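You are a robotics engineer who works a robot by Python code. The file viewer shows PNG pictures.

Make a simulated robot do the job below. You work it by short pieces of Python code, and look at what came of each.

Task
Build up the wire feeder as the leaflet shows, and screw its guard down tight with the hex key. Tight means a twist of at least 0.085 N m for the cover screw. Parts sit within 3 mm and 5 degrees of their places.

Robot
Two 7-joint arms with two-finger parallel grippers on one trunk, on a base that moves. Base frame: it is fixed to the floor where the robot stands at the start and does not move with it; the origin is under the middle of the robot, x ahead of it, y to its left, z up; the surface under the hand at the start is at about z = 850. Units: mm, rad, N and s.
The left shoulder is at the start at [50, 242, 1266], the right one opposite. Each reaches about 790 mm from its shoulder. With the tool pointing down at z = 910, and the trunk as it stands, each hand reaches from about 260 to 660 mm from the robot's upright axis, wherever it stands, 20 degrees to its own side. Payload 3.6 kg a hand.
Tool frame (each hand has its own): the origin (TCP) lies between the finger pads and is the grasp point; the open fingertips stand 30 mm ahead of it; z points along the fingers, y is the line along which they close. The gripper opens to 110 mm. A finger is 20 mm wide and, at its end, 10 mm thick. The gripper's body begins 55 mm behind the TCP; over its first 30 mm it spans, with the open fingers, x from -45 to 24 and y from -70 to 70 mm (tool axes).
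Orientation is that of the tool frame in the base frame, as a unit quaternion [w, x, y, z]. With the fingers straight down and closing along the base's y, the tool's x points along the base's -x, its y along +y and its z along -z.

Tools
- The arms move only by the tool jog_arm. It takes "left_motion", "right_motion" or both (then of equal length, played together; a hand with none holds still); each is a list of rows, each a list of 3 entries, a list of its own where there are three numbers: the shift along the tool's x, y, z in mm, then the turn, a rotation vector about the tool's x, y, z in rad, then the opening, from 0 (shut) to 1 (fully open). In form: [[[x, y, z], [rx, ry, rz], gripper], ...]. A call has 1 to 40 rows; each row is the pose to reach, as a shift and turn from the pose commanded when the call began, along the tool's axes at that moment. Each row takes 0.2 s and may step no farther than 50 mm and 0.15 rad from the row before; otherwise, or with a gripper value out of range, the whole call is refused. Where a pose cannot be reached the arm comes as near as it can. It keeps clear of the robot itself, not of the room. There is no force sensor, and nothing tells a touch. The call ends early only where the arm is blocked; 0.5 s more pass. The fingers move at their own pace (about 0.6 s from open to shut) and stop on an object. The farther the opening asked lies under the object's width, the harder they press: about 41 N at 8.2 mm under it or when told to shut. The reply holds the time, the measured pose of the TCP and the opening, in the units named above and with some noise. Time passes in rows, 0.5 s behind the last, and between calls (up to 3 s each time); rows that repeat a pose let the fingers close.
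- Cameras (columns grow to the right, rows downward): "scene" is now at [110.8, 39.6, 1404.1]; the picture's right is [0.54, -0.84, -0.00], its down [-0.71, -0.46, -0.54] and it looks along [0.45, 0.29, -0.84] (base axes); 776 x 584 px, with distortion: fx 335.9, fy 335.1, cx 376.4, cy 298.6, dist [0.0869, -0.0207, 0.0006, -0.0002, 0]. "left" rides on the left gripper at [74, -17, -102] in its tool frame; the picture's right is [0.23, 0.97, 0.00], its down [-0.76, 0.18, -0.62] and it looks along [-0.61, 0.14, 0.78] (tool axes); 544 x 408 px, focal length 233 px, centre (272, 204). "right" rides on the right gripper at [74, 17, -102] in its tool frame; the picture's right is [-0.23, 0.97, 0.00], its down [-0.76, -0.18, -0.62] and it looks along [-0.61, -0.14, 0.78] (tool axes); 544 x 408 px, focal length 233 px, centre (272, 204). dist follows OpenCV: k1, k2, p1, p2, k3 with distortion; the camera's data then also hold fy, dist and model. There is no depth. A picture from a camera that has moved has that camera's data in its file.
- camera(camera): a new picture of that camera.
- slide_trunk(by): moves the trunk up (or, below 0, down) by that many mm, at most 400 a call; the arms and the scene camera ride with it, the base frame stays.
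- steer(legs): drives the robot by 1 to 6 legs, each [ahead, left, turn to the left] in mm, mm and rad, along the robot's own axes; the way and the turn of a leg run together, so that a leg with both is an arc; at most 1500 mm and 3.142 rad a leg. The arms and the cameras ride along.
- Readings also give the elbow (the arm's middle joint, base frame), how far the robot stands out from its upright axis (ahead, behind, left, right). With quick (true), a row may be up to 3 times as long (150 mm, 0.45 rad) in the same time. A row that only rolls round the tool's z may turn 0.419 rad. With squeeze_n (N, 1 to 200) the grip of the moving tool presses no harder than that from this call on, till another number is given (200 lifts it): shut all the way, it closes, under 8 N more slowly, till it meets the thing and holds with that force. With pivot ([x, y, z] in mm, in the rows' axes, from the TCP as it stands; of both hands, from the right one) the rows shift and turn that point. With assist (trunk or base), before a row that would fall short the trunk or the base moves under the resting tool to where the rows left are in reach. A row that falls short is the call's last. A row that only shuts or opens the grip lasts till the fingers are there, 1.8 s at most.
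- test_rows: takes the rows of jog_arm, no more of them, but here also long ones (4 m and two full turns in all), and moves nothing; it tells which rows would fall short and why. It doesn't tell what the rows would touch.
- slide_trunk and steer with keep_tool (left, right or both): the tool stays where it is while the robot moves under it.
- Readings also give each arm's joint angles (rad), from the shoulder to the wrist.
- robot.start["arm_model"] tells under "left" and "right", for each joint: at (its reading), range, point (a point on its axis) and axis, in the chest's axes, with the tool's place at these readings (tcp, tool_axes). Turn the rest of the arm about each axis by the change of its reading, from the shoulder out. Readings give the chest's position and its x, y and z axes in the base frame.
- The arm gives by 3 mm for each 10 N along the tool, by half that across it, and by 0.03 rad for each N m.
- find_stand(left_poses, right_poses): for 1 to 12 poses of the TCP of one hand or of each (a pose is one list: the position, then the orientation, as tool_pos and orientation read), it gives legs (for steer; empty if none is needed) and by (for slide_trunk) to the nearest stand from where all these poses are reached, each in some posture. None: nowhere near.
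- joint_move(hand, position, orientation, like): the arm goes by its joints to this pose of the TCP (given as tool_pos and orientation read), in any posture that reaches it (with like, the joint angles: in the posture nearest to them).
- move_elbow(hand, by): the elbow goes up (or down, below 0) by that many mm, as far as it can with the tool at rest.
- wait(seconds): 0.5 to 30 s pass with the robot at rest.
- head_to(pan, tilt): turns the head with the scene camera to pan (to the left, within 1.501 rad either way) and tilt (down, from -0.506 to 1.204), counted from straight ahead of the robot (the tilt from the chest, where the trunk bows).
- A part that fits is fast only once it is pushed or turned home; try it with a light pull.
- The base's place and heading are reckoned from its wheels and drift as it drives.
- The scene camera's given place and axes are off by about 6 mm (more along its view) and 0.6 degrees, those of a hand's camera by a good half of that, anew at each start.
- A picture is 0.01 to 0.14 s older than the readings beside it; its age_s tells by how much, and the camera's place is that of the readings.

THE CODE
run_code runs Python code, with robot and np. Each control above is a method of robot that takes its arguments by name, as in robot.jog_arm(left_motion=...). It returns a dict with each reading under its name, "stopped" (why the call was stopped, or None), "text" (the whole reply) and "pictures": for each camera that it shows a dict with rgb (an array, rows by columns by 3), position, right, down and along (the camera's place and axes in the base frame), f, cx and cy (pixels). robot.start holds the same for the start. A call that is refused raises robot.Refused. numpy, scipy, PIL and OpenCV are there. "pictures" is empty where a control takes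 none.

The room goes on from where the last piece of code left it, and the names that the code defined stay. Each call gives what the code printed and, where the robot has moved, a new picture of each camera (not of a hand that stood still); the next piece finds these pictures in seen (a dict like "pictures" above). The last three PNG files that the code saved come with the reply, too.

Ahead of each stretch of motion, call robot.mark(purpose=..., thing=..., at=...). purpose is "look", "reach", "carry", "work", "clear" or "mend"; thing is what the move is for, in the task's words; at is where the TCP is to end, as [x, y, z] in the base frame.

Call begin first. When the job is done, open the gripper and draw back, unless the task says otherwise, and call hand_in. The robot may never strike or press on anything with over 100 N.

Request:
begin()

```text
The code runs in /workdir/runs/start0.
clock: 0.0
left_tool_pos: [324.3, 297.0, 1222.3]
left_orientation: [0.001, 0.0, 1.0, -0.001]
left_width: 110.0
left_joint angles: [2.07, 1.232, -1.484, 2.241, 2.861, -2.346, 1.95]
left_elbow: [167.7, 525.0, 1320.9]
right_tool_pos: [410.9, -21.3, 1173.5]
right_orientation: [0.0, -0.001, 1.0, 0.0]
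right_width: 110.0
right_joint angles: [2.1, 0.272, -1.785, 1.733, -1.681, 1.712, -2.279]
right_elbow: [330.3, -298.4, 1395.2]
trunk travel left (down, up): [-381.0, 382.0]
robot x, y, heading: [-2.5, 0.6, 0.004]
stands out: [470.0, 278.0, 592.0, 358.0]
chest position: [31.6, 0.8, 1267.2]
chest axes: [[0.9964, 0.0, -0.0849], [0.0, 1.0, -0.0001], [0.0849, 0.0001, 0.9964]]
head pan, tilt: [0.574, 1.005]
at 0 s; pictures: scene, right, left
```

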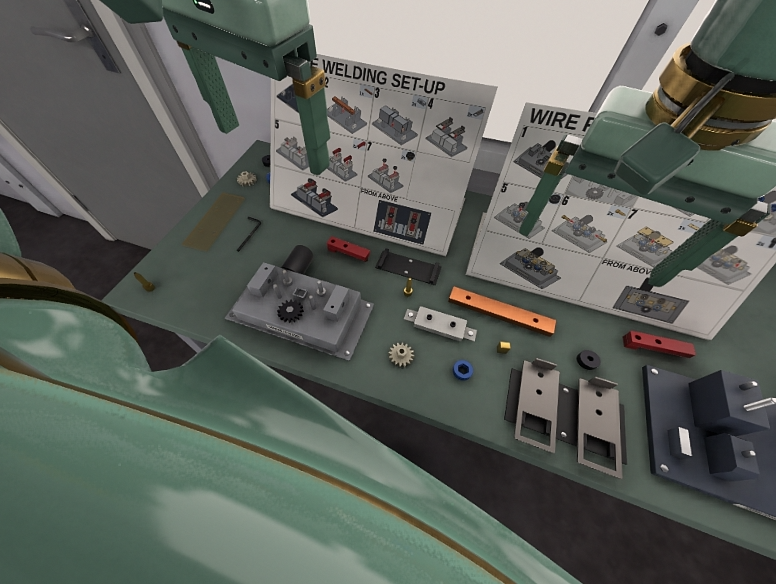

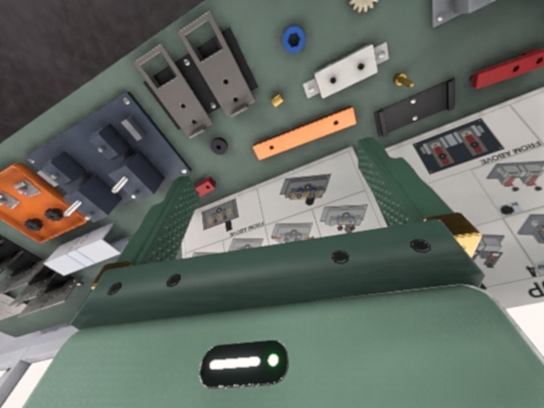

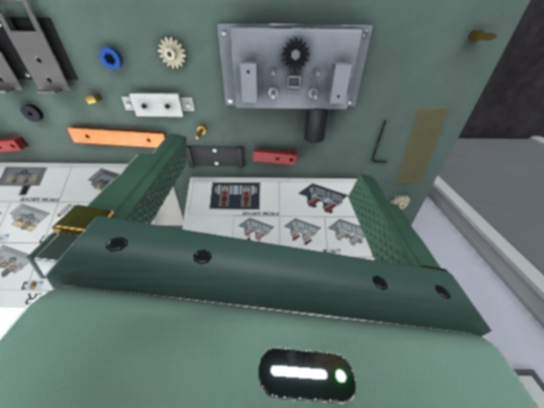

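```python
import numpy as np, cv2, os
from PIL import Image
print(robot.start.keys())
for k,v in robot.start['pictures'].items():
    print(k,{a:b for a,b in v.items() if a!='rgb'})
print(robot.start['arm_model'])
print(os.getcwd(), os.listdir('.'))
def crop(p,box,s=4,name='c.png'):
    im=Image.fromarray(p['rgb']).crop(box)
    im=im.resize((int(im.width*s),int(im.height*s)),Image.LANCZOS); im.save(name); return name
P0=robot.start['pictures']
crop(P0['scene'],(460,90,776,350),4,'a.png')
crop(P0['scene'],(110,130,470,400),4,'b.png')
crop(P0['scene'],(380,250,776,530),3.5,'c.png')
print([m for m in dir(robot) if not m.startswith('_')])
```

```text
dict_keys(['stopped', 'text', 'clock', 'left_tool_pos', 'left_orientation', 'left_width', 'left_joint angles', 'left_elbow', 'right_tool_pos', 'right_orientation', 'right_width', 'right_joint angles', 'right_elbow', 'trunk travel left (down, up)', 'robot x, y, heading', 'stands out', 'chest position', 'chest axes', 'head pan, tilt', 'pictures', 'arm_model'])
scene {'position': array([ 110.8,   39.6, 1404.1]), 'right': array([ 5.429e-01, -8.398e-01, -1.000e-04]), 'down': array([-0.7092, -0.4584, -0.5357]), 'along': array([ 0.4498,  0.2909, -0.8444]), 'f': 335.9, 'cx': 376.4, 'cy': 298.6, 'fy': 335.1, 'dist': array([ 0.0869, -0.0207,  0.0006, -0.0002,  0.    ]), 'model': 'radial', 'age_s': 0.045}
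right {'position': array([ 335.7,   -5.2, 1275. ]), 'right': array([ 0.2271,  0.9739, -0.0016]), 'down': array([ 0.7628, -0.1769,  0.622 ]), 'along': array([ 0.6055, -0.1425, -0.7831]), 'f': 233.0, 'cx': 272.0, 'cy': 204.0, 'age_s': 0.025}
left {'position': array([ 248.5,  281.3, 1323.9]), 'right': array([-0.2287,  0.9735, -0.0015]), 'down': array([0.7606, 0.1797, 0.6238]), 'along': array([ 0.6075,  0.1416, -0.7815]), 'f': 233.0, 'cx': 272.0, 'cy': 204.0, 'age_s': 0.033}
{'left': {'at': [2.06909, 1.23133, -1.48301, 2.24118, 2.8599, -2.34625, 1.94883], 'range': [[-1.15192, 2.96706], [-0.40143, 2.56563], [-2.56563, 2.56563], [0.03491, 2.51327], [-2.86234, 2.86234], [-2.86234, 2.86234], [-3.00197, 3.00197]], 'point': [[19.4, 173.5, 0.3], [19.4, 241.5, 0.3], [46.8, 329.8, 15.2], [133.5, 526.0, 65.3], [194.1, 463.6, 107.4], [278.7, 298.0, 168.7], [283.4, 297.9, 114.0]], 'axis': [[0.0, -1.0, -0.0001], [-0.4783, -0.0001, 0.8782], [-0.2924, -0.9429, -0.1594], [0.5491, -0.0291, -0.8353], [-0.4318, 0.8458, -0.3133], [-0.8449, 0.319, 0.4293], [-0.0855, 0.0006, 0.9963]], 'slides': [False, False, False, False, False, False, False], 'tcp': [295.0, 297.9, -20.6], 'tool_axes': [[-0.9963, -0.0012, -0.0855], [-0.0011, 1.0, -0.0007], [0.0855, -0.0006, -0.9963]]}, 'right': {'at': [2.10015, 0.27227, -1.78512, 1.73364, -1.6811, 1.71147, -2.2801], 'range': [[-1.15192, 2.96706], [-0.40143, 2.56563], [-2.56563, 2.56563], [0.03491, 2.51327], [-2.86234, 2.86234], [-2.86234, 2.86234], [-3.00197, 3.00197]], 'point': [[19.4, -173.9, 0.2], [19.4, -241.9, 0.2], [97.2, -267.1, 45.7], [288.5, -298.4, 150.6], [332.0, -212.0, 152.5], [370.2, -21.6, 127.2], [374.8, -21.6, 72.4]], 'axis': [[0.0, -1.0, -0.0001], [0.5053, 0.0001, -0.8629], [0.8312, -0.2689, 0.4867], [-0.4445, 0.2047, 0.8721], [0.195, 0.9723, -0.1288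], [-0.6126, 0.5639, -0.5538], [0.0845, 0.0002, -0.9964]], 'slides': [False, False, False, False, False, False, False], 'tcp': [386.2, -21.6, -62.1], 'tool_axes': [[-0.9964, -0.0003, -0.0845], [-0.0003, 1.0, 0.0002], [0.0845, 0.0002, -0.9964]]}}
/workdir/runs/start0 ['now.json', '.link', '.new', '.mark', '.shown', 'printed.txt', 'pics']
['Refused', 'start']
at 0 s; pictures: a.png, b.png, c.png
```

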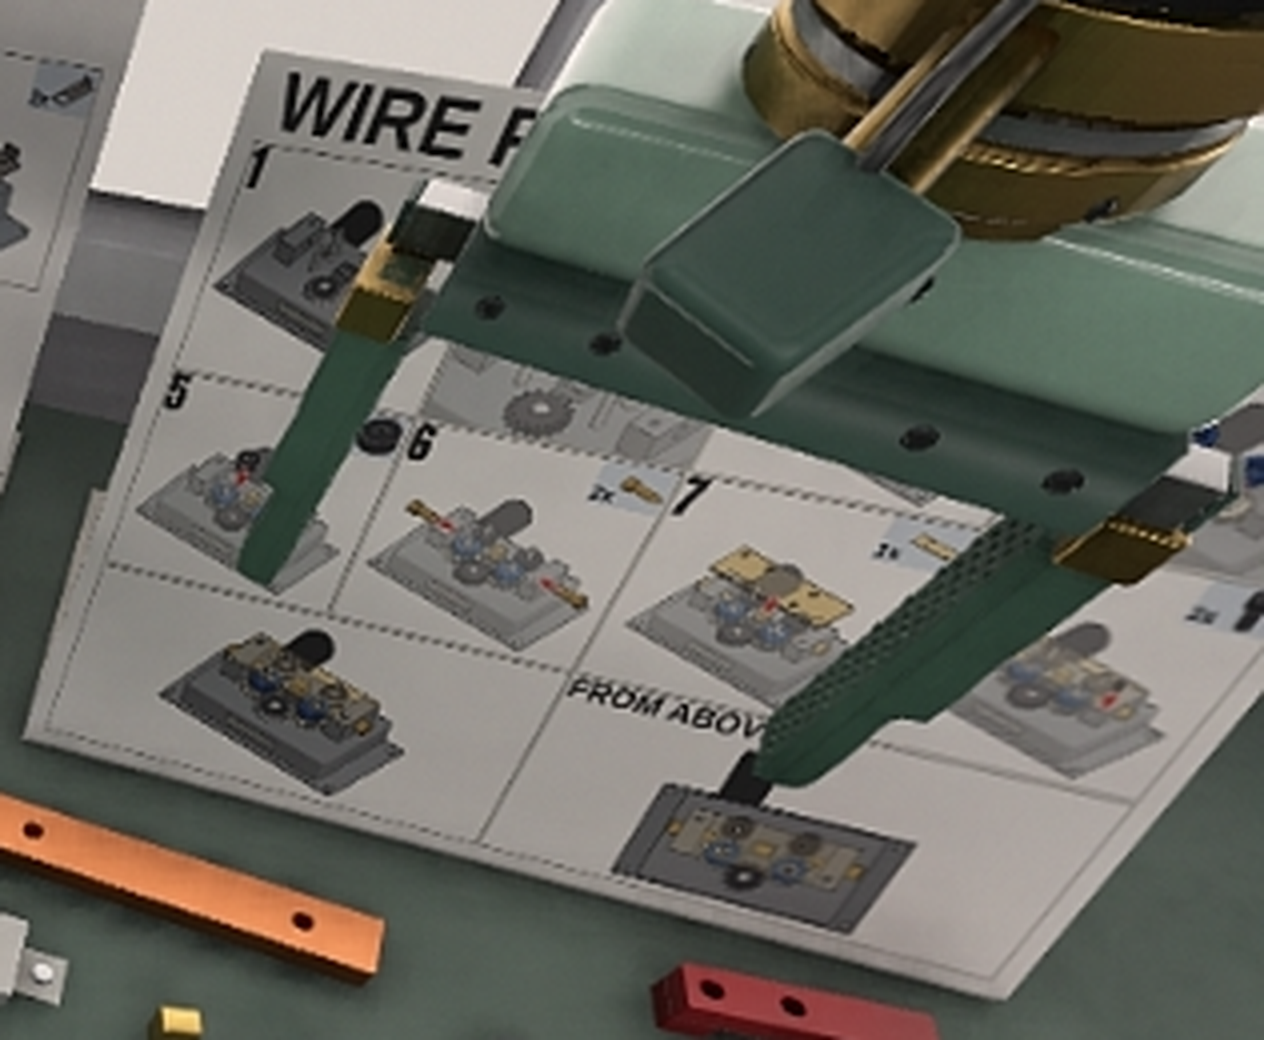

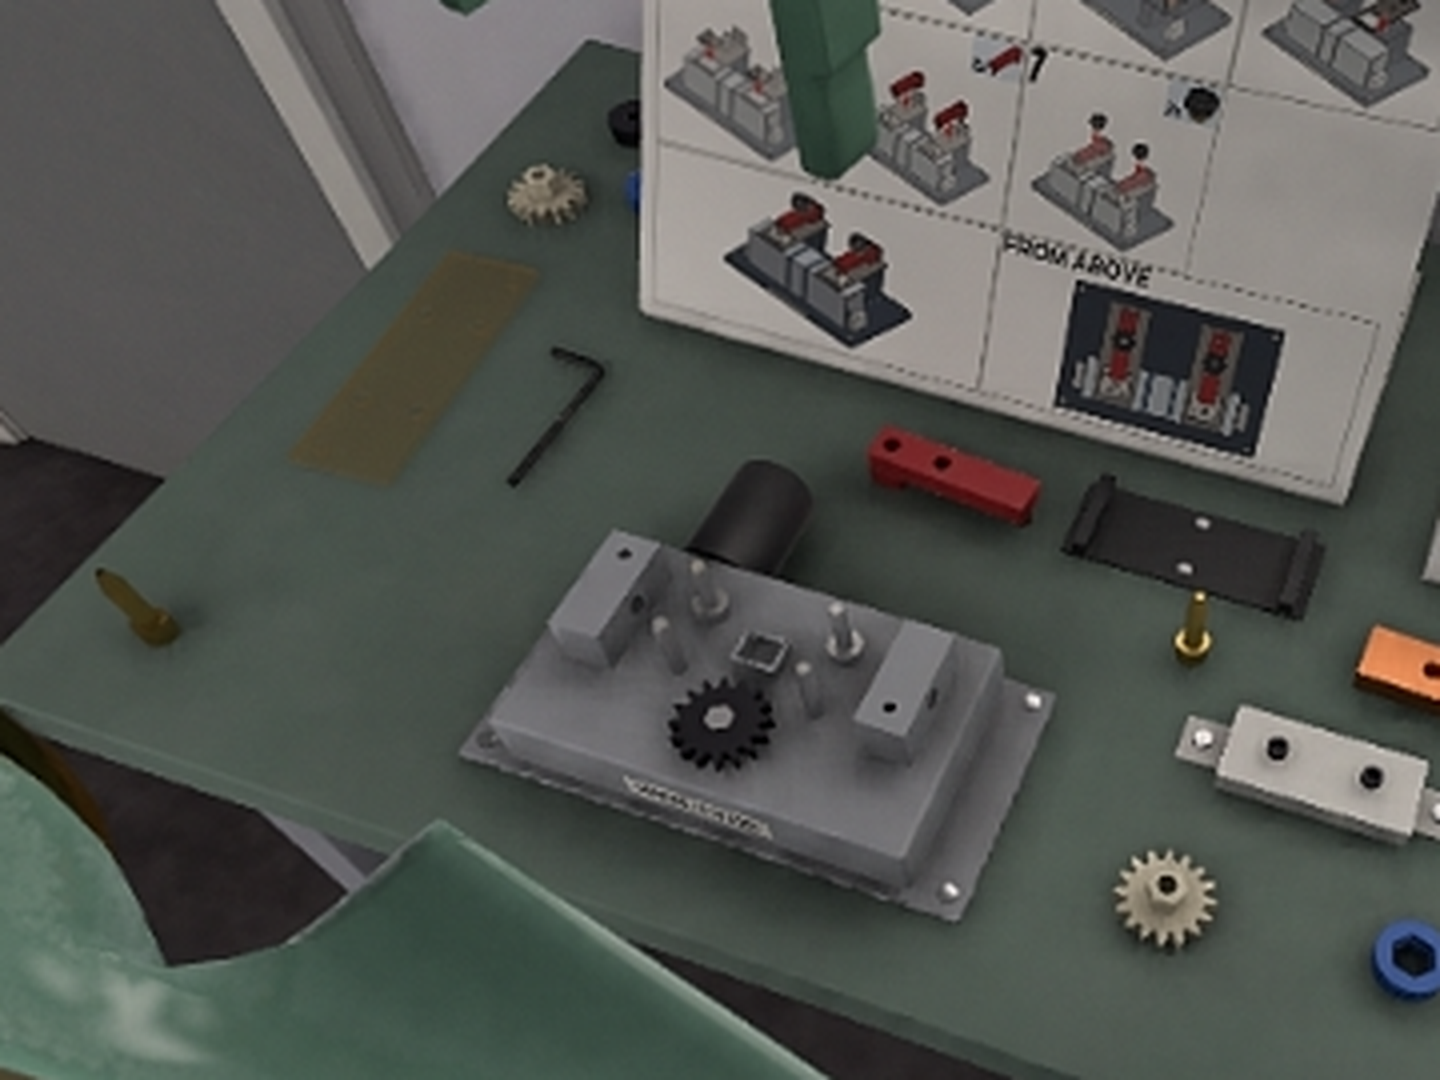

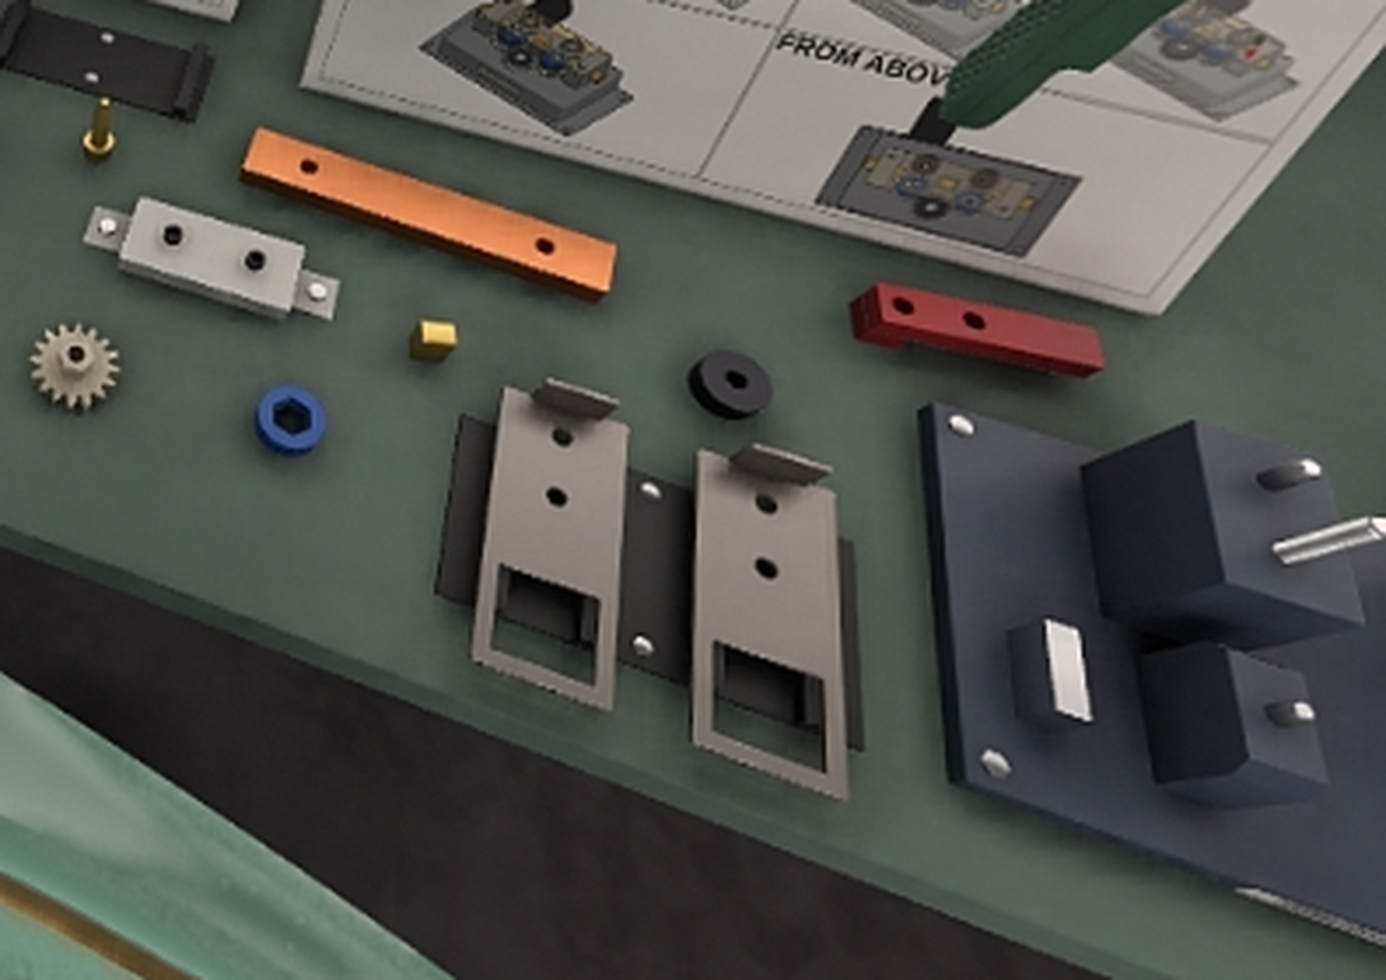

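```python
from scipy.spatial.transform import Rotation as Rot
np.set_printoptions(precision=2,suppress=True,linewidth=160)
def ray(p,u,v):
    if 'dist' in p:
        K=np.array([[p['f'],0,p['cx']],[0,p['fy'],p['cy']],[0,0,1.]])
        x,y=cv2.undistortPoints(np.array([[[u,v]]],float),K,np.array(p['dist']))[0,0]
    else:
        x,y=(u-p['cx'])/p['f'],(v-p['cy'])/p['f']
    d=p['along']+x*p['right']+y*p['down']
    return np.array(p['position'],float),d/np.linalg.norm(d)
def onz(p,u,v,z):
    o,d=ray(p,u,v); return o+d*(z-o[2])/d[2]
def proj(p,X):
    X=np.atleast_2d(np.array(X,float))-p['position']
    x=X@p['right']/(X@p['along']); y=X@p['down']/(X@p['along'])
    if 'dist' in p:
        k1,k2,p1,p2,k3=p['dist']; r2=x*x+y*y; g=1+k1*r2+k2*r2*r2+k3*r2**3
        x,y=x*g+2*p1*x*y+p2*(r2+2*x*x), y*g+p1*(r2+2*y*y)+2*p2*x*y
        return np.c_[p['cx']+p['f']*x,p['cy']+p['fy']*y]
    return np.c_[p['cx']+p['f']*x,p['cy']+p['f']*y]
def tri(obs):
    A=np.zeros((3,3));b=np.zeros(3);R=[]
    for p,u,v in obs:
        o,d=ray(p,u,v);M=np.eye(3)-np.outer(d,d);A+=M;b+=M@o;R.append((o,M))
    X=np.linalg.solve(A,b); return X,[round(float(np.linalg.norm(M@(X-o))),1) for o,M in R]
S,L,R=P0['scene'],P0['left'],P0['right']
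for n,(u,v) in dict(gear=(401,355),blue=(463,369),gold=(504,346),black=(589,360),guideA=(408,291),guideB=(148,286),gear2=(247,179),black2=(267,161),key_end=(238,251),key_bend=(261,222),key_short=(248,218),g1=(223,193),g2=(244,197),g3=(207,251),g4=(183,244),feeder=(290,311),scr1=(429,317),scr2=(453,324),lfL=(467,274),lfR=(711,339),lf2L=(270,207),lf2R=(446,255),tc=(103,303),tc2=(256,140)).items():
    print(n,onz(S,u,v,850))
print(tri([(S,401,352),(L,170,52)]))
print(tri([(S,463,369),(L,110,58),(R,294,38)]))
print(tri([(S,589,359),(L,32,113),(R,220,146)]))
print(tri([(S,290,309),(L,295,53)]))
crop(L,(0,0,544,260),3,'a.png');crop(R,(0,0,544,280),3,'b.png')
```

```text
gear [330.51 130.14 850.  ]
blue [366.38  28.58 850.  ]
gold [445.01 -13.37 850.  ]
black [ 498.34 -140.6   850.  ]
guideA [454.95 187.63 850.  ]
guideB [190.62 617.31 850.  ]
gear2 [526.54 687.17 850.  ]
black2 [605.96 694.38 850.  ]
key_end [347.61 540.77 850.  ]
key_bend [436.91 559.54 850.  ]
key_short [430.16 592.   850.  ]
g1 [458.33 697.63 850.  ]
g2 [475.6  647.97 850.  ]
g3 [312.72 593.36 850.  ]
g4 [299.2  648.54 850.  ]
feeder [293.51 353.05 850.  ]
scr1 [425.2  124.96 850.  ]
scr2 [436.15  80.78 850.  ]
lfL [556.02 107.9  850.  ]
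lfR [ 649.17 -296.86  850.  ]
lf2L [484.06 575.44 850.  ]
lf2R [578.09 166.21 850.  ]
tc [122.85 651.14 850.  ]
tc2 [655.79 777.75 850.  ]
(array([327.84, 128.94, 871.69]), [1.2, 1.2])
(array([363.81,  24.19, 856.95]), [4.6, 1.0, 3.7])
(array([ 496.67, -141.82,  858.08]), [4.2, 0.5, 3.7])
(array([280.04, 324.88, 903.42]), [1.2, 1.2])
at 0 s; pictures: a.png, b.png
```

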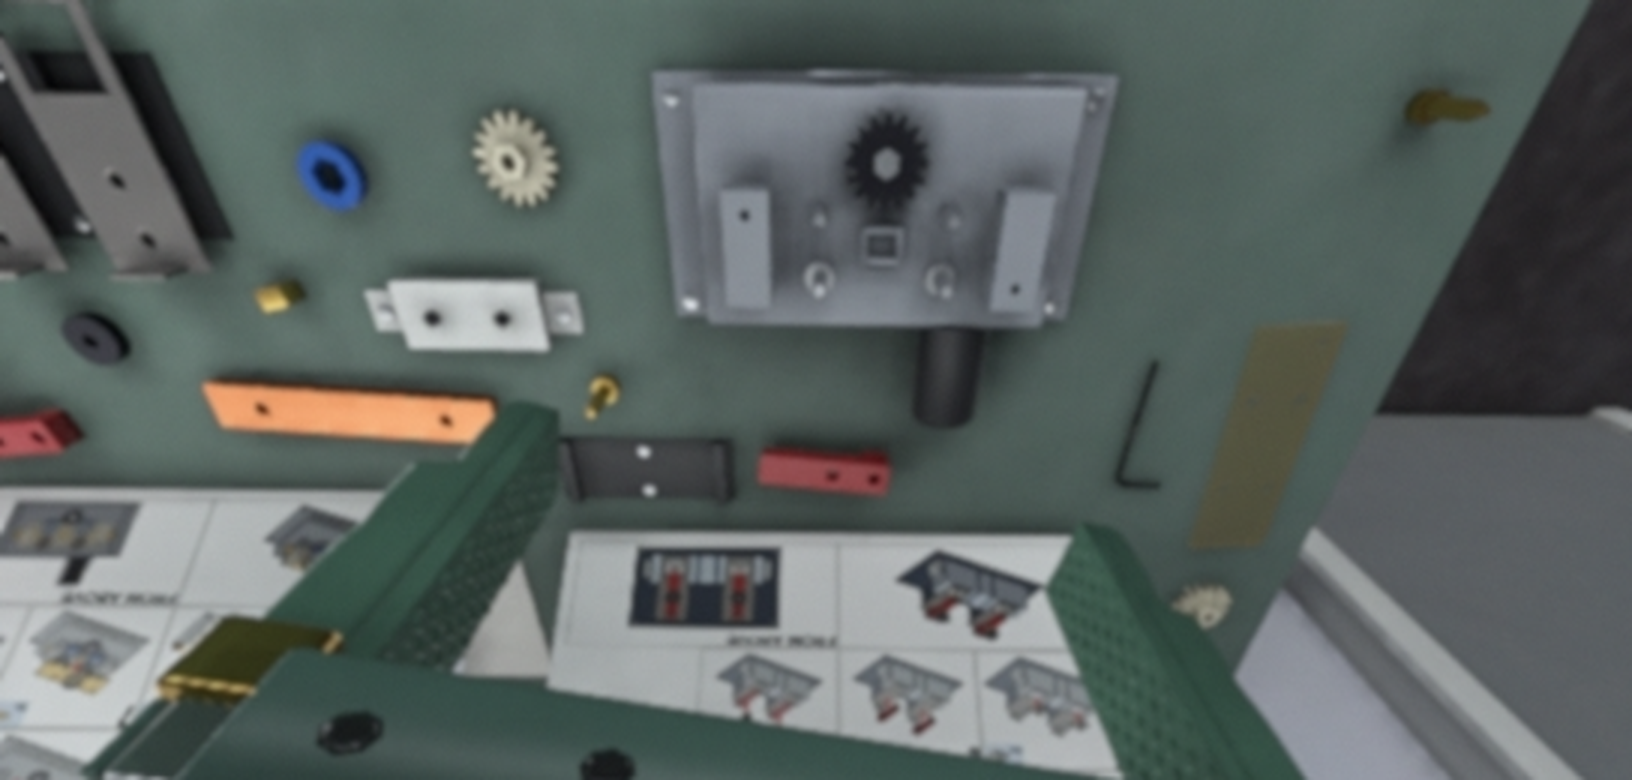

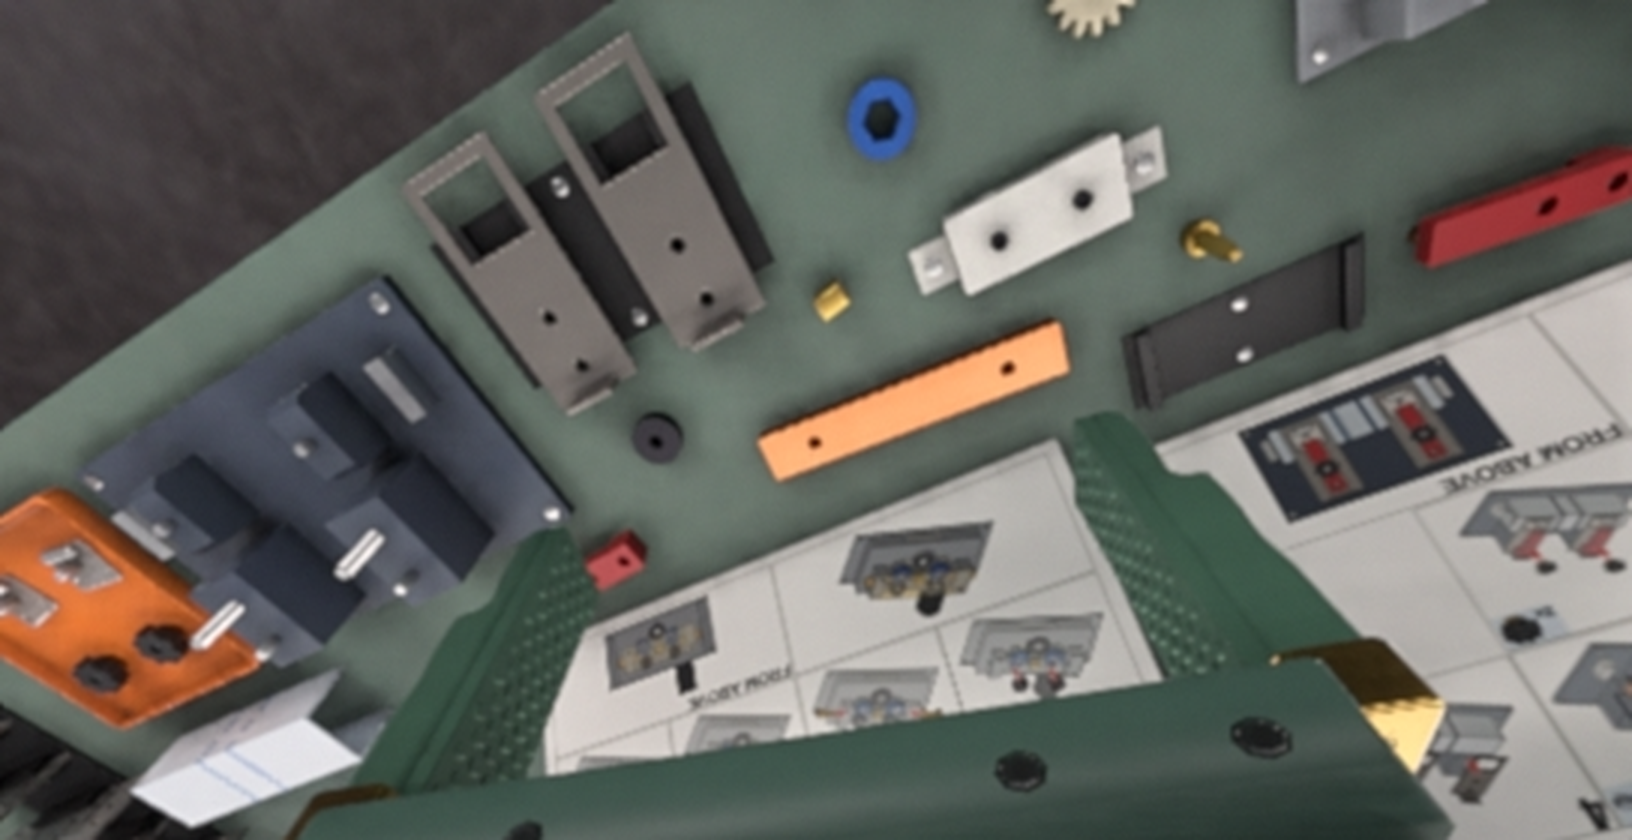

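```python
import time
print(open('now.json').read()[:1500]); print(os.listdir('pics'))
ST={k:v for k,v in robot.start.items()}
def q2R(q): return Rot.from_quat([q[1],q[2],q[3],q[0]]).as_matrix()
def R2q(M):
    q=Rot.from_matrix(M).as_quat(); return [float(q[3]),float(q[0]),float(q[1]),float(q[2])]
def Rz(a): return Rot.from_rotvec([0,0,a]).as_matrix()
def Rx(a): return Rot.from_rotvec([a,0,0]).as_matrix()
def Ry(a): return Rot.from_rotvec([0,a,0]).as_matrix()
DOWN=np.diag([-1.,1,-1])
def Dn(yaw): return Rz(yaw)@DOWN
def pose(p,M): return [float(a) for a in p]+R2q(M)
th=np.radians(13)
def uv(u,v,z): return np.array([u*np.cos(th)-v*np.sin(th),u*np.sin(th)+v*np.cos(th),z])
Lp=[pose(uv(*a),Dn(th)) for a in [(390,254,930),(323,559,900),(667,552,880),(746,541,880),(520,545,880),(513,447,880)]]
Rp=[pose(uv(*a),Dn(th)) for a in [(390,254,930),(349,52,880),(360,-58,880),(431,-112,880),(453,-250,880),(486,81,880)]]
for kw in [dict(left_poses=Lp),dict(right_poses=Rp),dict(left_poses=Lp,right_poses=Rp),dict(left_poses=Lp[:1],right_poses=Rp)]:
    try:
        r=robot.find_stand(**kw); print(r['text'] if isinstance(r,dict) else r)
    except Exception as e: print('E',e)
```

```text
{"scene": "pics/001_scene", "right": "pics/001_right", "left": "pics/001_left"}
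['001_scene.png', '001_right.png', '000_scene.png', '000_left.json', '001_right.json', '000_left.png', '000_scene.json', '000_right.png', '001_left.png', '001_left.json', '001_scene.json', '000_right.json']
legs: [[75.0, 300.0, 0.0], [0.0, 0.0, -0.524]]
by: 100.0
legs: [[75.0, 150.0, 0.0]]
by: 0.0
legs: None
by: None
legs: [[75.0, 150.0, 0.0]]
by: 0.0
at 0 s; pictures: scene
```

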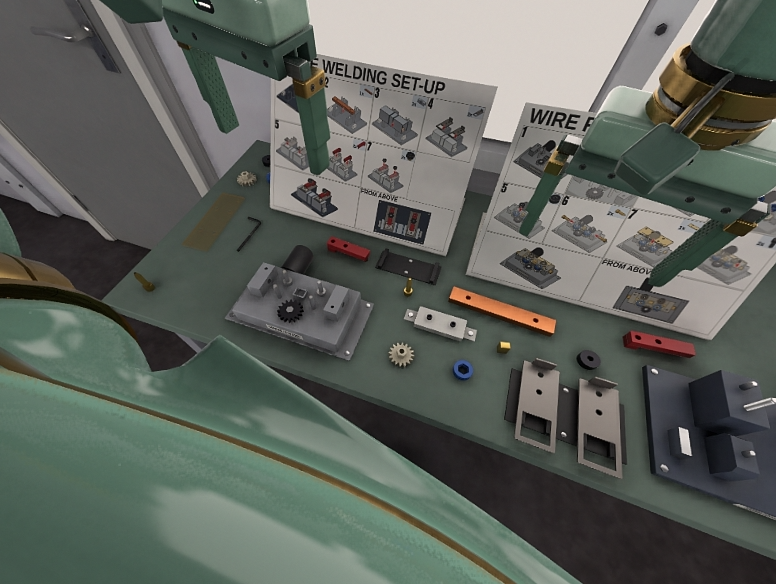

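```python
from scipy.optimize import least_squares
AM=robot.start['arm_model']
def rodr(a,t):
    a=np.array(a,float);a/=np.linalg.norm(a);K=np.array([[0,-a[2],a[1]],[a[2],0,-a[0]],[-a[1],a[0],0]])
    return np.eye(3)+np.sin(t)*K+(1-np.cos(t))*K@K
def fk_chest(h,q,full=False):
    m=AM[h];M=np.eye(3);t=np.zeros(3);pts=[];axs=[]
    for i in range(7):
        p=np.array(m['point'][i]);a=np.array(m['axis'][i])
        pts.append(M@p+t);axs.append(M@a)
        Ri=rodr(a,q[i]-m['at'][i])
        t=M@(p-Ri@p)+t;M=M@Ri
    P=M@np.array(m['tcp'])+t;A=M@np.array(m['tool_axes']).T
    return (P,A,np.array(pts),np.array(axs)) if full else (P,A)
def chest(st): return np.array(st['chest position']),np.array(st['chest axes']).T
def fk(h,q,ch,full=False):
    c,C=ch;P,A,pts,axs=fk_chest(h,q,True)
    return (C@P+c,C@A,pts@C.T+c,axs@C.T) if full else (C@P+c,C@A)
def ik(h,p,M,ch,q0,it=60,margin=0.03):
    q=np.array(q0,float);rg=np.array(AM[h]['range']);lo=rg[:,0]+margin;hi=rg[:,1]-margin
    for k in range(it):
        P,A,pts,axs=fk(h,q,ch,True)
        e=np.r_[(p-P)/300,Rot.from_matrix(M@A.T).as_rotvec()]
        if np.linalg.norm(e)<5e-4: break
        J=np.r_[np.cross(axs,P-pts).T/300,axs.T]
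        free=np.ones(7,bool)
        for _ in range(3):
            Jf=J*free
            dq=Jf.T@np.linalg.solve(Jf@Jf.T+1e-3*np.eye(6),e)
            hit=((q<=lo)&(dq<0))|((q>=hi)&(dq>0))
            if not hit.any(): break
            free&=~hit
        dq*=min(1,0.4/max(1e-9,np.abs(dq).max()))
        q=np.clip(q+dq,lo,hi)
    return q,float(np.linalg.norm(e))
for h in ['left','right']:
    print(fk(h,ST[h+'_joint angles'],chest(ST))[0],ST[h+'_tool_pos'])
    P,A,pts,axs=fk(h,ST[h+'_joint angles'],chest(ST),True);print(pts)
r=robot.camera(camera='scene');print(r.keys());print(r['text'])
rs=[robot.camera(camera='right') for i in range(5)]
for r in rs: print(r.get('clock'),r.get('right_tool_pos'),r.get('right_orientation'),r['pictures']['right']['position'],r['pictures']['right']['along']*1000)
```

```text
[ 323.59  298.78 1221.61] [324.3, 297.0, 1222.3]
[[  50.96  174.3  1265.83]
 [  50.96  242.3  1265.83]
 [  79.46  330.62 1278.34]
 [ 169.95  526.89 1320.88]
 [ 233.97  464.56 1357.7 ]
 [ 323.62  299.05 1411.62]
 [ 323.6   298.9  1356.71]]
[ 411.18  -20.76 1172.57] [410.9, -21.3, 1173.5]
[[  50.95 -173.1  1265.77]
 [  50.95 -241.1  1265.78]
 [ 132.34 -266.27 1304.5 ]
 [ 331.88 -297.5  1392.76]
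 [ 375.41 -211.11 1390.97]
 [ 411.38  -20.72 1362.54]
 [ 411.29  -20.73 1307.55]]
dict_keys(['stopped', 'text', 'taken', 'pictures'])
taken
None None None [ 335.7   -5.2 1275. ] [ 605.5 -142.5 -783.1]
None None None [ 335.7   -5.2 1275. ] [ 605.5 -142.5 -783.1]
None None None [ 335.7   -5.2 1275. ] [ 605.5 -142.5 -783.1]
None None None [ 335.7   -5.2 1275. ] [ 605.5 -142.5 -783.1]
None None None [ 335.7   -5.2 1275. ] [ 605.5 -142.5 -783.1]
at 0 s; pictures: none, as the robot has not moved
```

```python
import pickle,copy
LOG=[]   # all pictures with readings
GR={'left':1.0,'right':1.0}
CMD={}
def upd(r,tag=''):
    for k,v in r.items():
        if k not in('pictures','text','stopped'): ST[k]=v
    if r.get('stopped'): print('STOPPED:',r['stopped'])
    for c,p in r.get('pictures',{}).items(): keep(c,p,tag)
    return r
def keep(c,p,tag):
    p=dict(p);p['cam']=c;p['tag']=tag;p['st']={k:copy.deepcopy(v) for k,v in ST.items() if k not in('pictures','arm_model','text')};p['id']=len(LOG);LOG.append(p);return p
def cur(h): return np.array(ST[h+'_tool_pos'],float),q2R(ST[h+'_orientation'])
def snap(c,n=1,tag=''):
    ps=[robot.camera(camera=c)['pictures'][c] for i in range(n)]
    p=dict(ps[-1]);p['rgb']=np.mean([q['rgb'].astype(np.float32) for q in ps],0).round().astype(np.uint8)
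    return keep(c,p,tag)
def mkrows(p0,M0,g0,wps):
    rows=[];pa,Ma,ga=p0,M0,g0
    for w in wps:
        pb=np.array(w.get('p',pa),float);Mb=w.get('M',Ma);gb=w.get('g',ga)
        rv=Rot.from_matrix(Ma.T@Mb).as_rotvec()
        n=w.get('n') or int(max(1,np.ceil(np.linalg.norm(pb-pa)/w.get('v',45)),np.ceil(np.linalg.norm(rv)/w.get('w',0.14))))
        for i in range(1,n+1):
            s=i/n;p=pa+(pb-pa)*s;M=Ma@Rot.from_rotvec(rv*s).as_matrix()
            rows.append([[float(a) for a in M0.T@(p-p0)],[float(a) for a in Rot.from_matrix(M0.T@M).as_rotvec()],float(np.clip(ga+(gb-ga)*s,0,1))])
        pa,Ma,ga=pb,Mb,gb
    return rows,(pa,Ma,ga)
def show(h):
    p,M=cur(h);print(h,'p',p,'z-axis',np.round(M[:,2]*1000)/1000*100,'yaw %.1f'%np.degrees(np.arctan2(-M[0,1],M[1,1])),'w',ST[h+'_width'],'q',np.array(ST[h+'_joint angles']),'t',ST['clock'])
def go(h,wps,fromcmd=False,test=False,tag='',**kw):
    p0,M0=CMD[h] if fromcmd else cur(h)
    rows,(p,M,g)=mkrows(p0,M0,GR[h],wps)
    if test:
        r=robot.test_rows(**{h+'_motion':rows});print(len(rows),'rows:',r['text']);return r
    r=robot.jog_arm(**{h+'_motion':rows},**kw);upd(r,tag);CMD[h]=(p,M);GR[h]=g
    show(h);print('   off target',cur(h)[0]-p,'rot(deg)',np.degrees(Rot.from_matrix(cur(h)[1]@M.T).as_rotvec()));return r
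for c,p in P0.items(): keep(c,p,'start')
a=robot.camera(camera='left')['pictures']['left']['rgb'].astype(float);b=robot.camera(camera='left')['pictures']['left']['rgb'].astype(float);print('noise',(a-b).std())
go('right',[dict(p=[400,-270,1150],M=Dn(0))],test=True)
robot.mark(purpose='look',thing='leaflet of the wire feeder',at=[400,-270,1150])
r=go('right',[dict(p=[400,-270,1150],M=Dn(0))]);print(r['text'])
r=upd(robot.head_to(pan=-0.22,tilt=0.62));print(r['text'])
s=snap('scene',6,'leaflet')
```

```text
noise 2.3791190399098676
6 rows: every row is in reach
right p [ 400.1 -271.1 1148. ] z-axis [  -0.     0.6 -100. ] yaw 0.1 w 110.0 q [ 2.24  1.02 -2.03  2.07 -1.84  1.77 -2.73] t 1.7
   off target [ 0.1 -1.1 -2. ] rot(deg) [0.34 0.   0.11]
clock: 1.7
left_tool_pos: [324.0, 296.5, 1222.4]
left_orientation: [0.001, 0.0, 1.0, -0.001]
left_width: 110.0
left_joint angles: [2.07, 1.232, -1.484, 2.241, 2.861, -2.346, 1.95]
left_elbow: [170.4, 528.1, 1319.9]
right_tool_pos: [400.1, -271.1, 1148.0]
right_orientation: [0.0, -0.001, 1.0, 0.003]
right_width: 110.0
right_joint angles: [2.236, 1.016, -2.03, 2.066, -1.836, 1.773, -2.726]
right_elbow: [214.4, -493.4, 1358.4]
right joints allow a turn about the tool's z of: [6.283, -0.175]
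trunk travel left (down, up): [-381.0, 382.0]
robot x, y, heading: [-2.5, 0.6, 0.004]
stands out: [454.0, 278.0, 592.0, 566.0]
chest position: [31.4, 0.4, 1267.2]
chest axes: [[0.9964, 0.0001, -0.0848], [-0.0001, 1.0, 0.0002], [0.0848, -0.0002, 0.9964]]
head pan, tilt: [0.574, 1.005]
clock: 3.2
left_tool_pos: [324.1, 296.8, 1222.3]
left_orientation: [0.001, 0.0, 1.0, -0.001]
left_width: 110.0
left_joint angles: [2.07, 1.23, -1.484, 2.241, 2.861, -2.346, 1.95]
left_elbow: [169.4, 527.1, 1322.3]
right_tool_pos: [399.4, -272.4, 1147.0]
right_orientation: [-0.001, 0.0, 1.0, 0.0]
right_width: 110.0
right_joint angles: [2.236, 1.012, -2.032, 2.063, -1.84, 1.775, -2.726]
right_elbow: [213.3, -494.4, 1358.9]
trunk travel left (down, up): [-381.0, 382.0]
robot x, y, heading: [-2.5, 0.6, 0.004]
stands out: [454.0, 278.0, 592.0, 565.0]
chest position: [31.5, 0.6, 1267.2]
chest axes: [[0.9964, 0.0, -0.0849], [0.0, 1.0, 0.0], [0.0849, 0.0, 0.9964]]
head pan, tilt: [-0.22, 0.62]
at 3 s; pictures: scene, right
```

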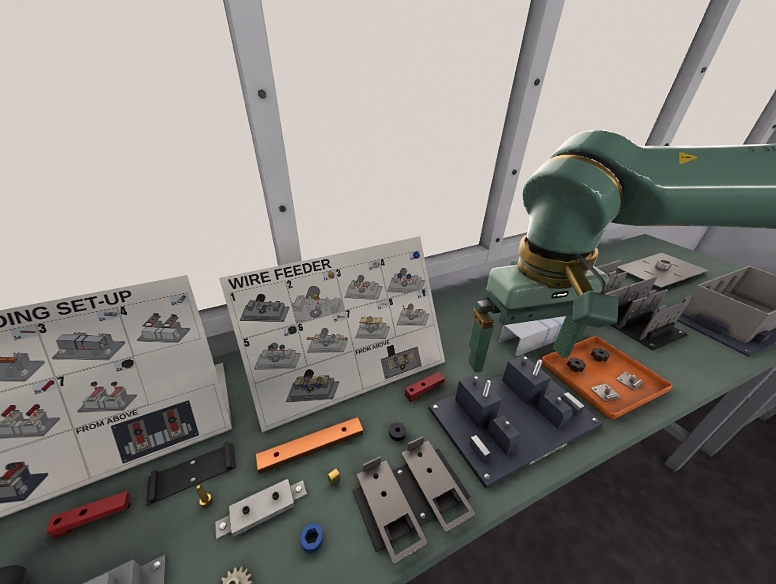

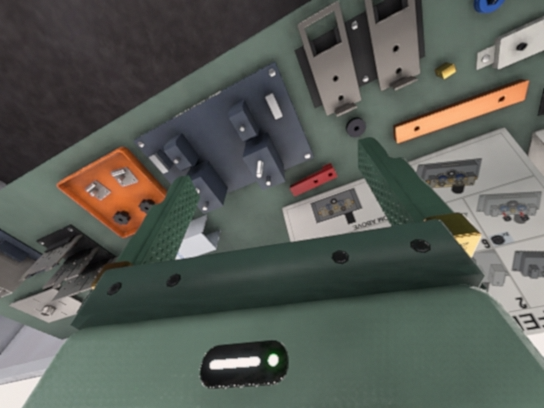

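```python
s=snap('scene',12,'leaflet');SL=s
def rect(p,quad,W,H,name):
    Hm=cv2.getPerspectiveTransform(np.float32([[0,0],[W,0],[W,H],[0,H]]),np.float32(quad))
    im=cv2.warpPerspective(p['rgb'],Hm,(W,H),flags=cv2.INTER_LANCZOS4|cv2.WARP_INVERSE_MAP);Image.fromarray(im).save(name);return im
rect(s,[(220,278),(420,236),(445,361),(262,432)],1600,1130,'a.png')
crop(s,(280,245,435,335),10,'b.png')
```

```text
at 3 s; pictures: a.png, b.png
```

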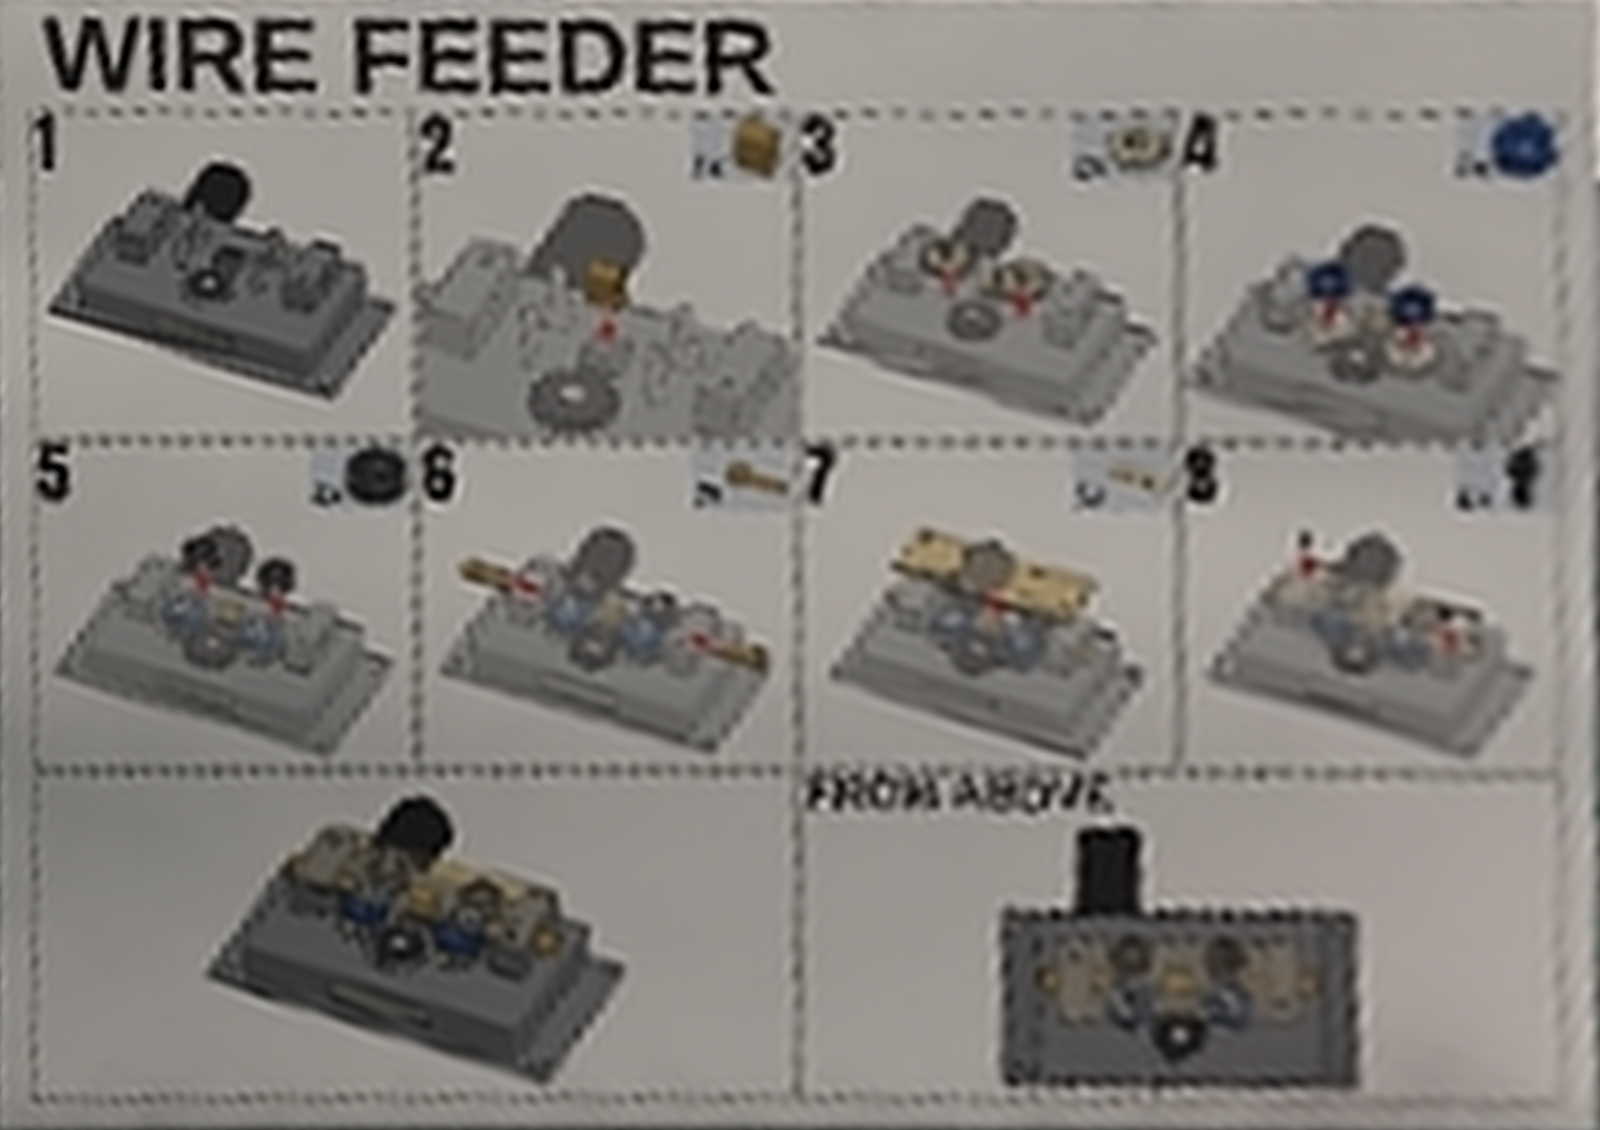

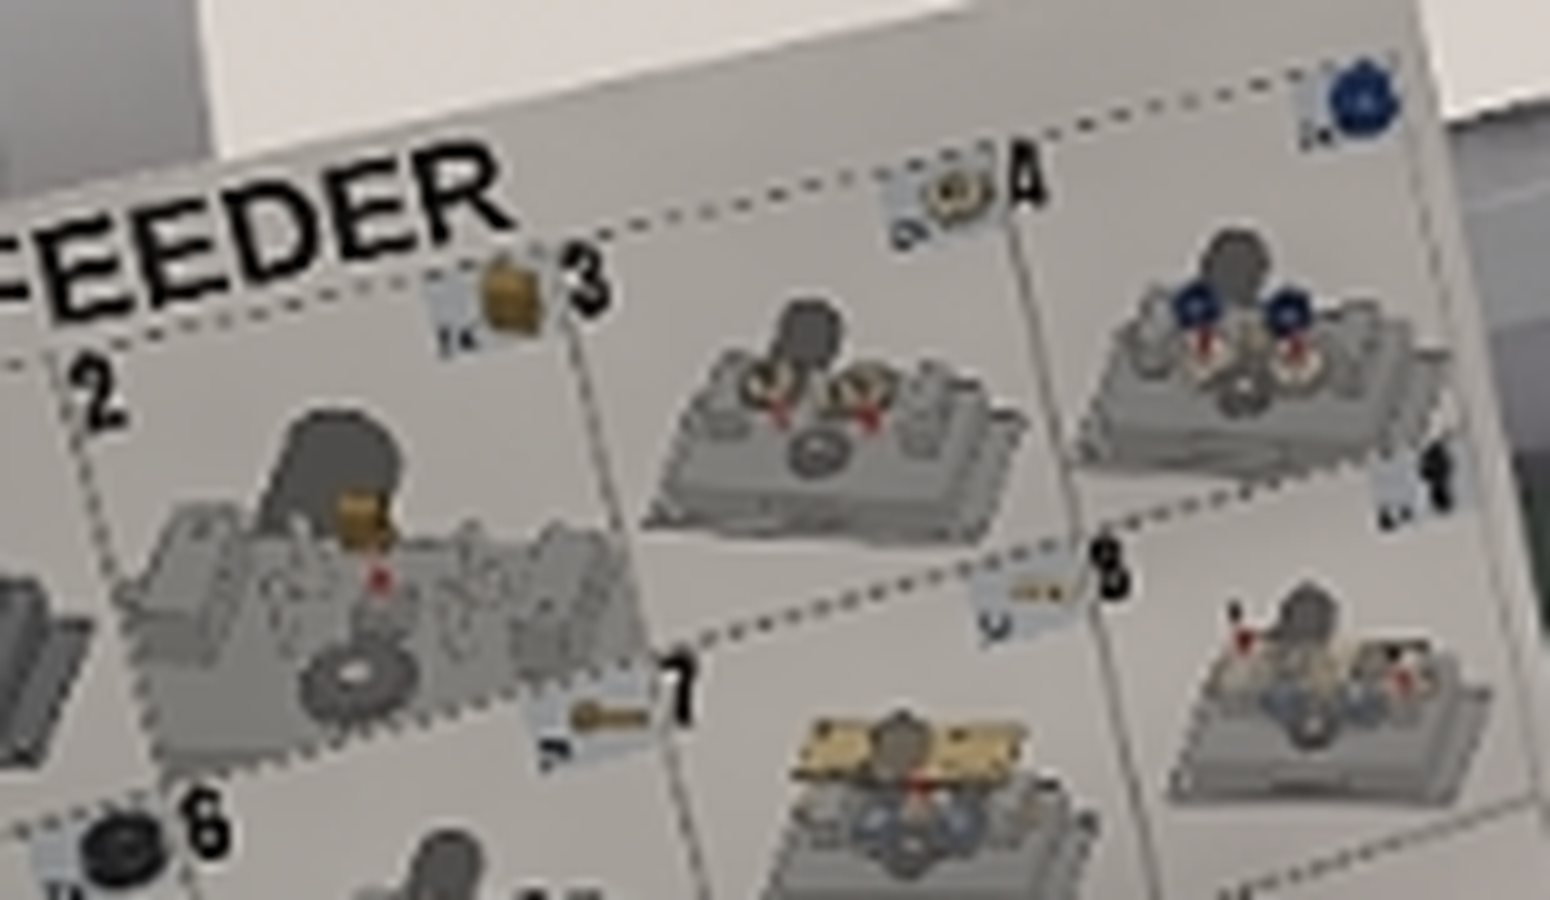

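```python
robot.mark(purpose='look',thing='parts at the left end of the bench',at=ST['left_tool_pos'])
r=upd(robot.head_to(pan=1.0,tilt=0.95))
s=snap('scene',8,'leftview');S2=s
for n,(u,v) in dict(door1=(60,205),door2=(150,250),leg=(190,345)).items(): print(n,onz(S,u,v,0))
```

```text
door1 [ 419.52 2354.06    0.  ]
door2 [ 468.19 1686.89    0.  ]
leg [ 203.31 1086.66    0.  ]
at 5 s; pictures: scene
```

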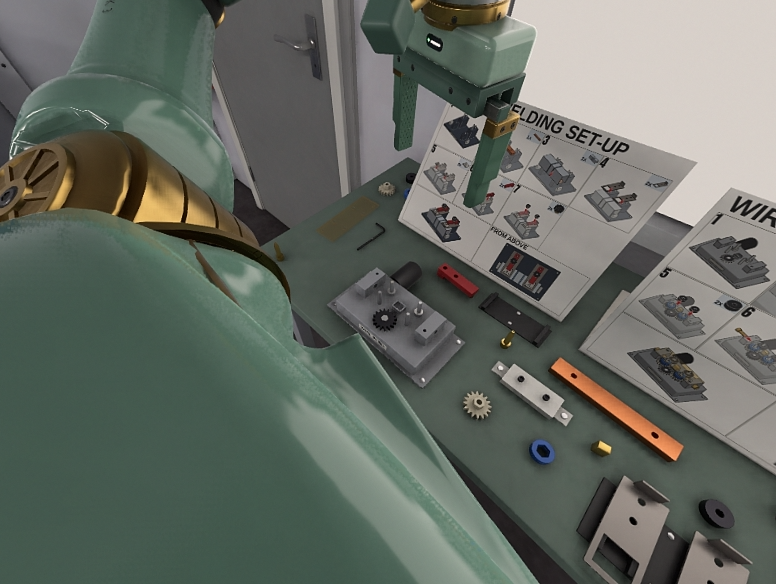

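```python
from PIL import ImageDraw
def gcrop(p,box,s,name,step=10,marks=None):
    im=Image.fromarray(p['rgb']).crop(box);im=im.resize((int(im.width*s),int(im.height*s)),Image.BICUBIC)
    d=ImageDraw.Draw(im)
    for u in range((box[0]//step+1)*step,box[2],step):
        x=(u-box[0]+.5)*s;d.line([(x,0),(x,8)],fill=(255,255,0));d.text((x+2,8),str(u),fill=(255,255,0))
    for v in range((box[1]//step+1)*step,box[3],step):
        y=(v-box[1]+.5)*s;d.line([(0,y),(8,y)],fill=(255,255,0));d.text((10,y-5),str(v),fill=(255,255,0))
    if marks is not None:
        for u,v in marks:
            x,y=(u-box[0]+.5)*s,(v-box[1]+.5)*s;d.ellipse([x-1.5,y-1.5,x+1.5,y+1.5],fill=(255,0,0))
    im.save(name)
L=snap('left',12,'start avg')
gcrop(L,(210,10,380,150),8,'a.png');gcrop(S,(220,240,380,365),9,'b.png');gcrop(S2,(320,255,475,395),8,'c.png')
```

```text
at 5 s; pictures: a.png, b.png, c.png
```

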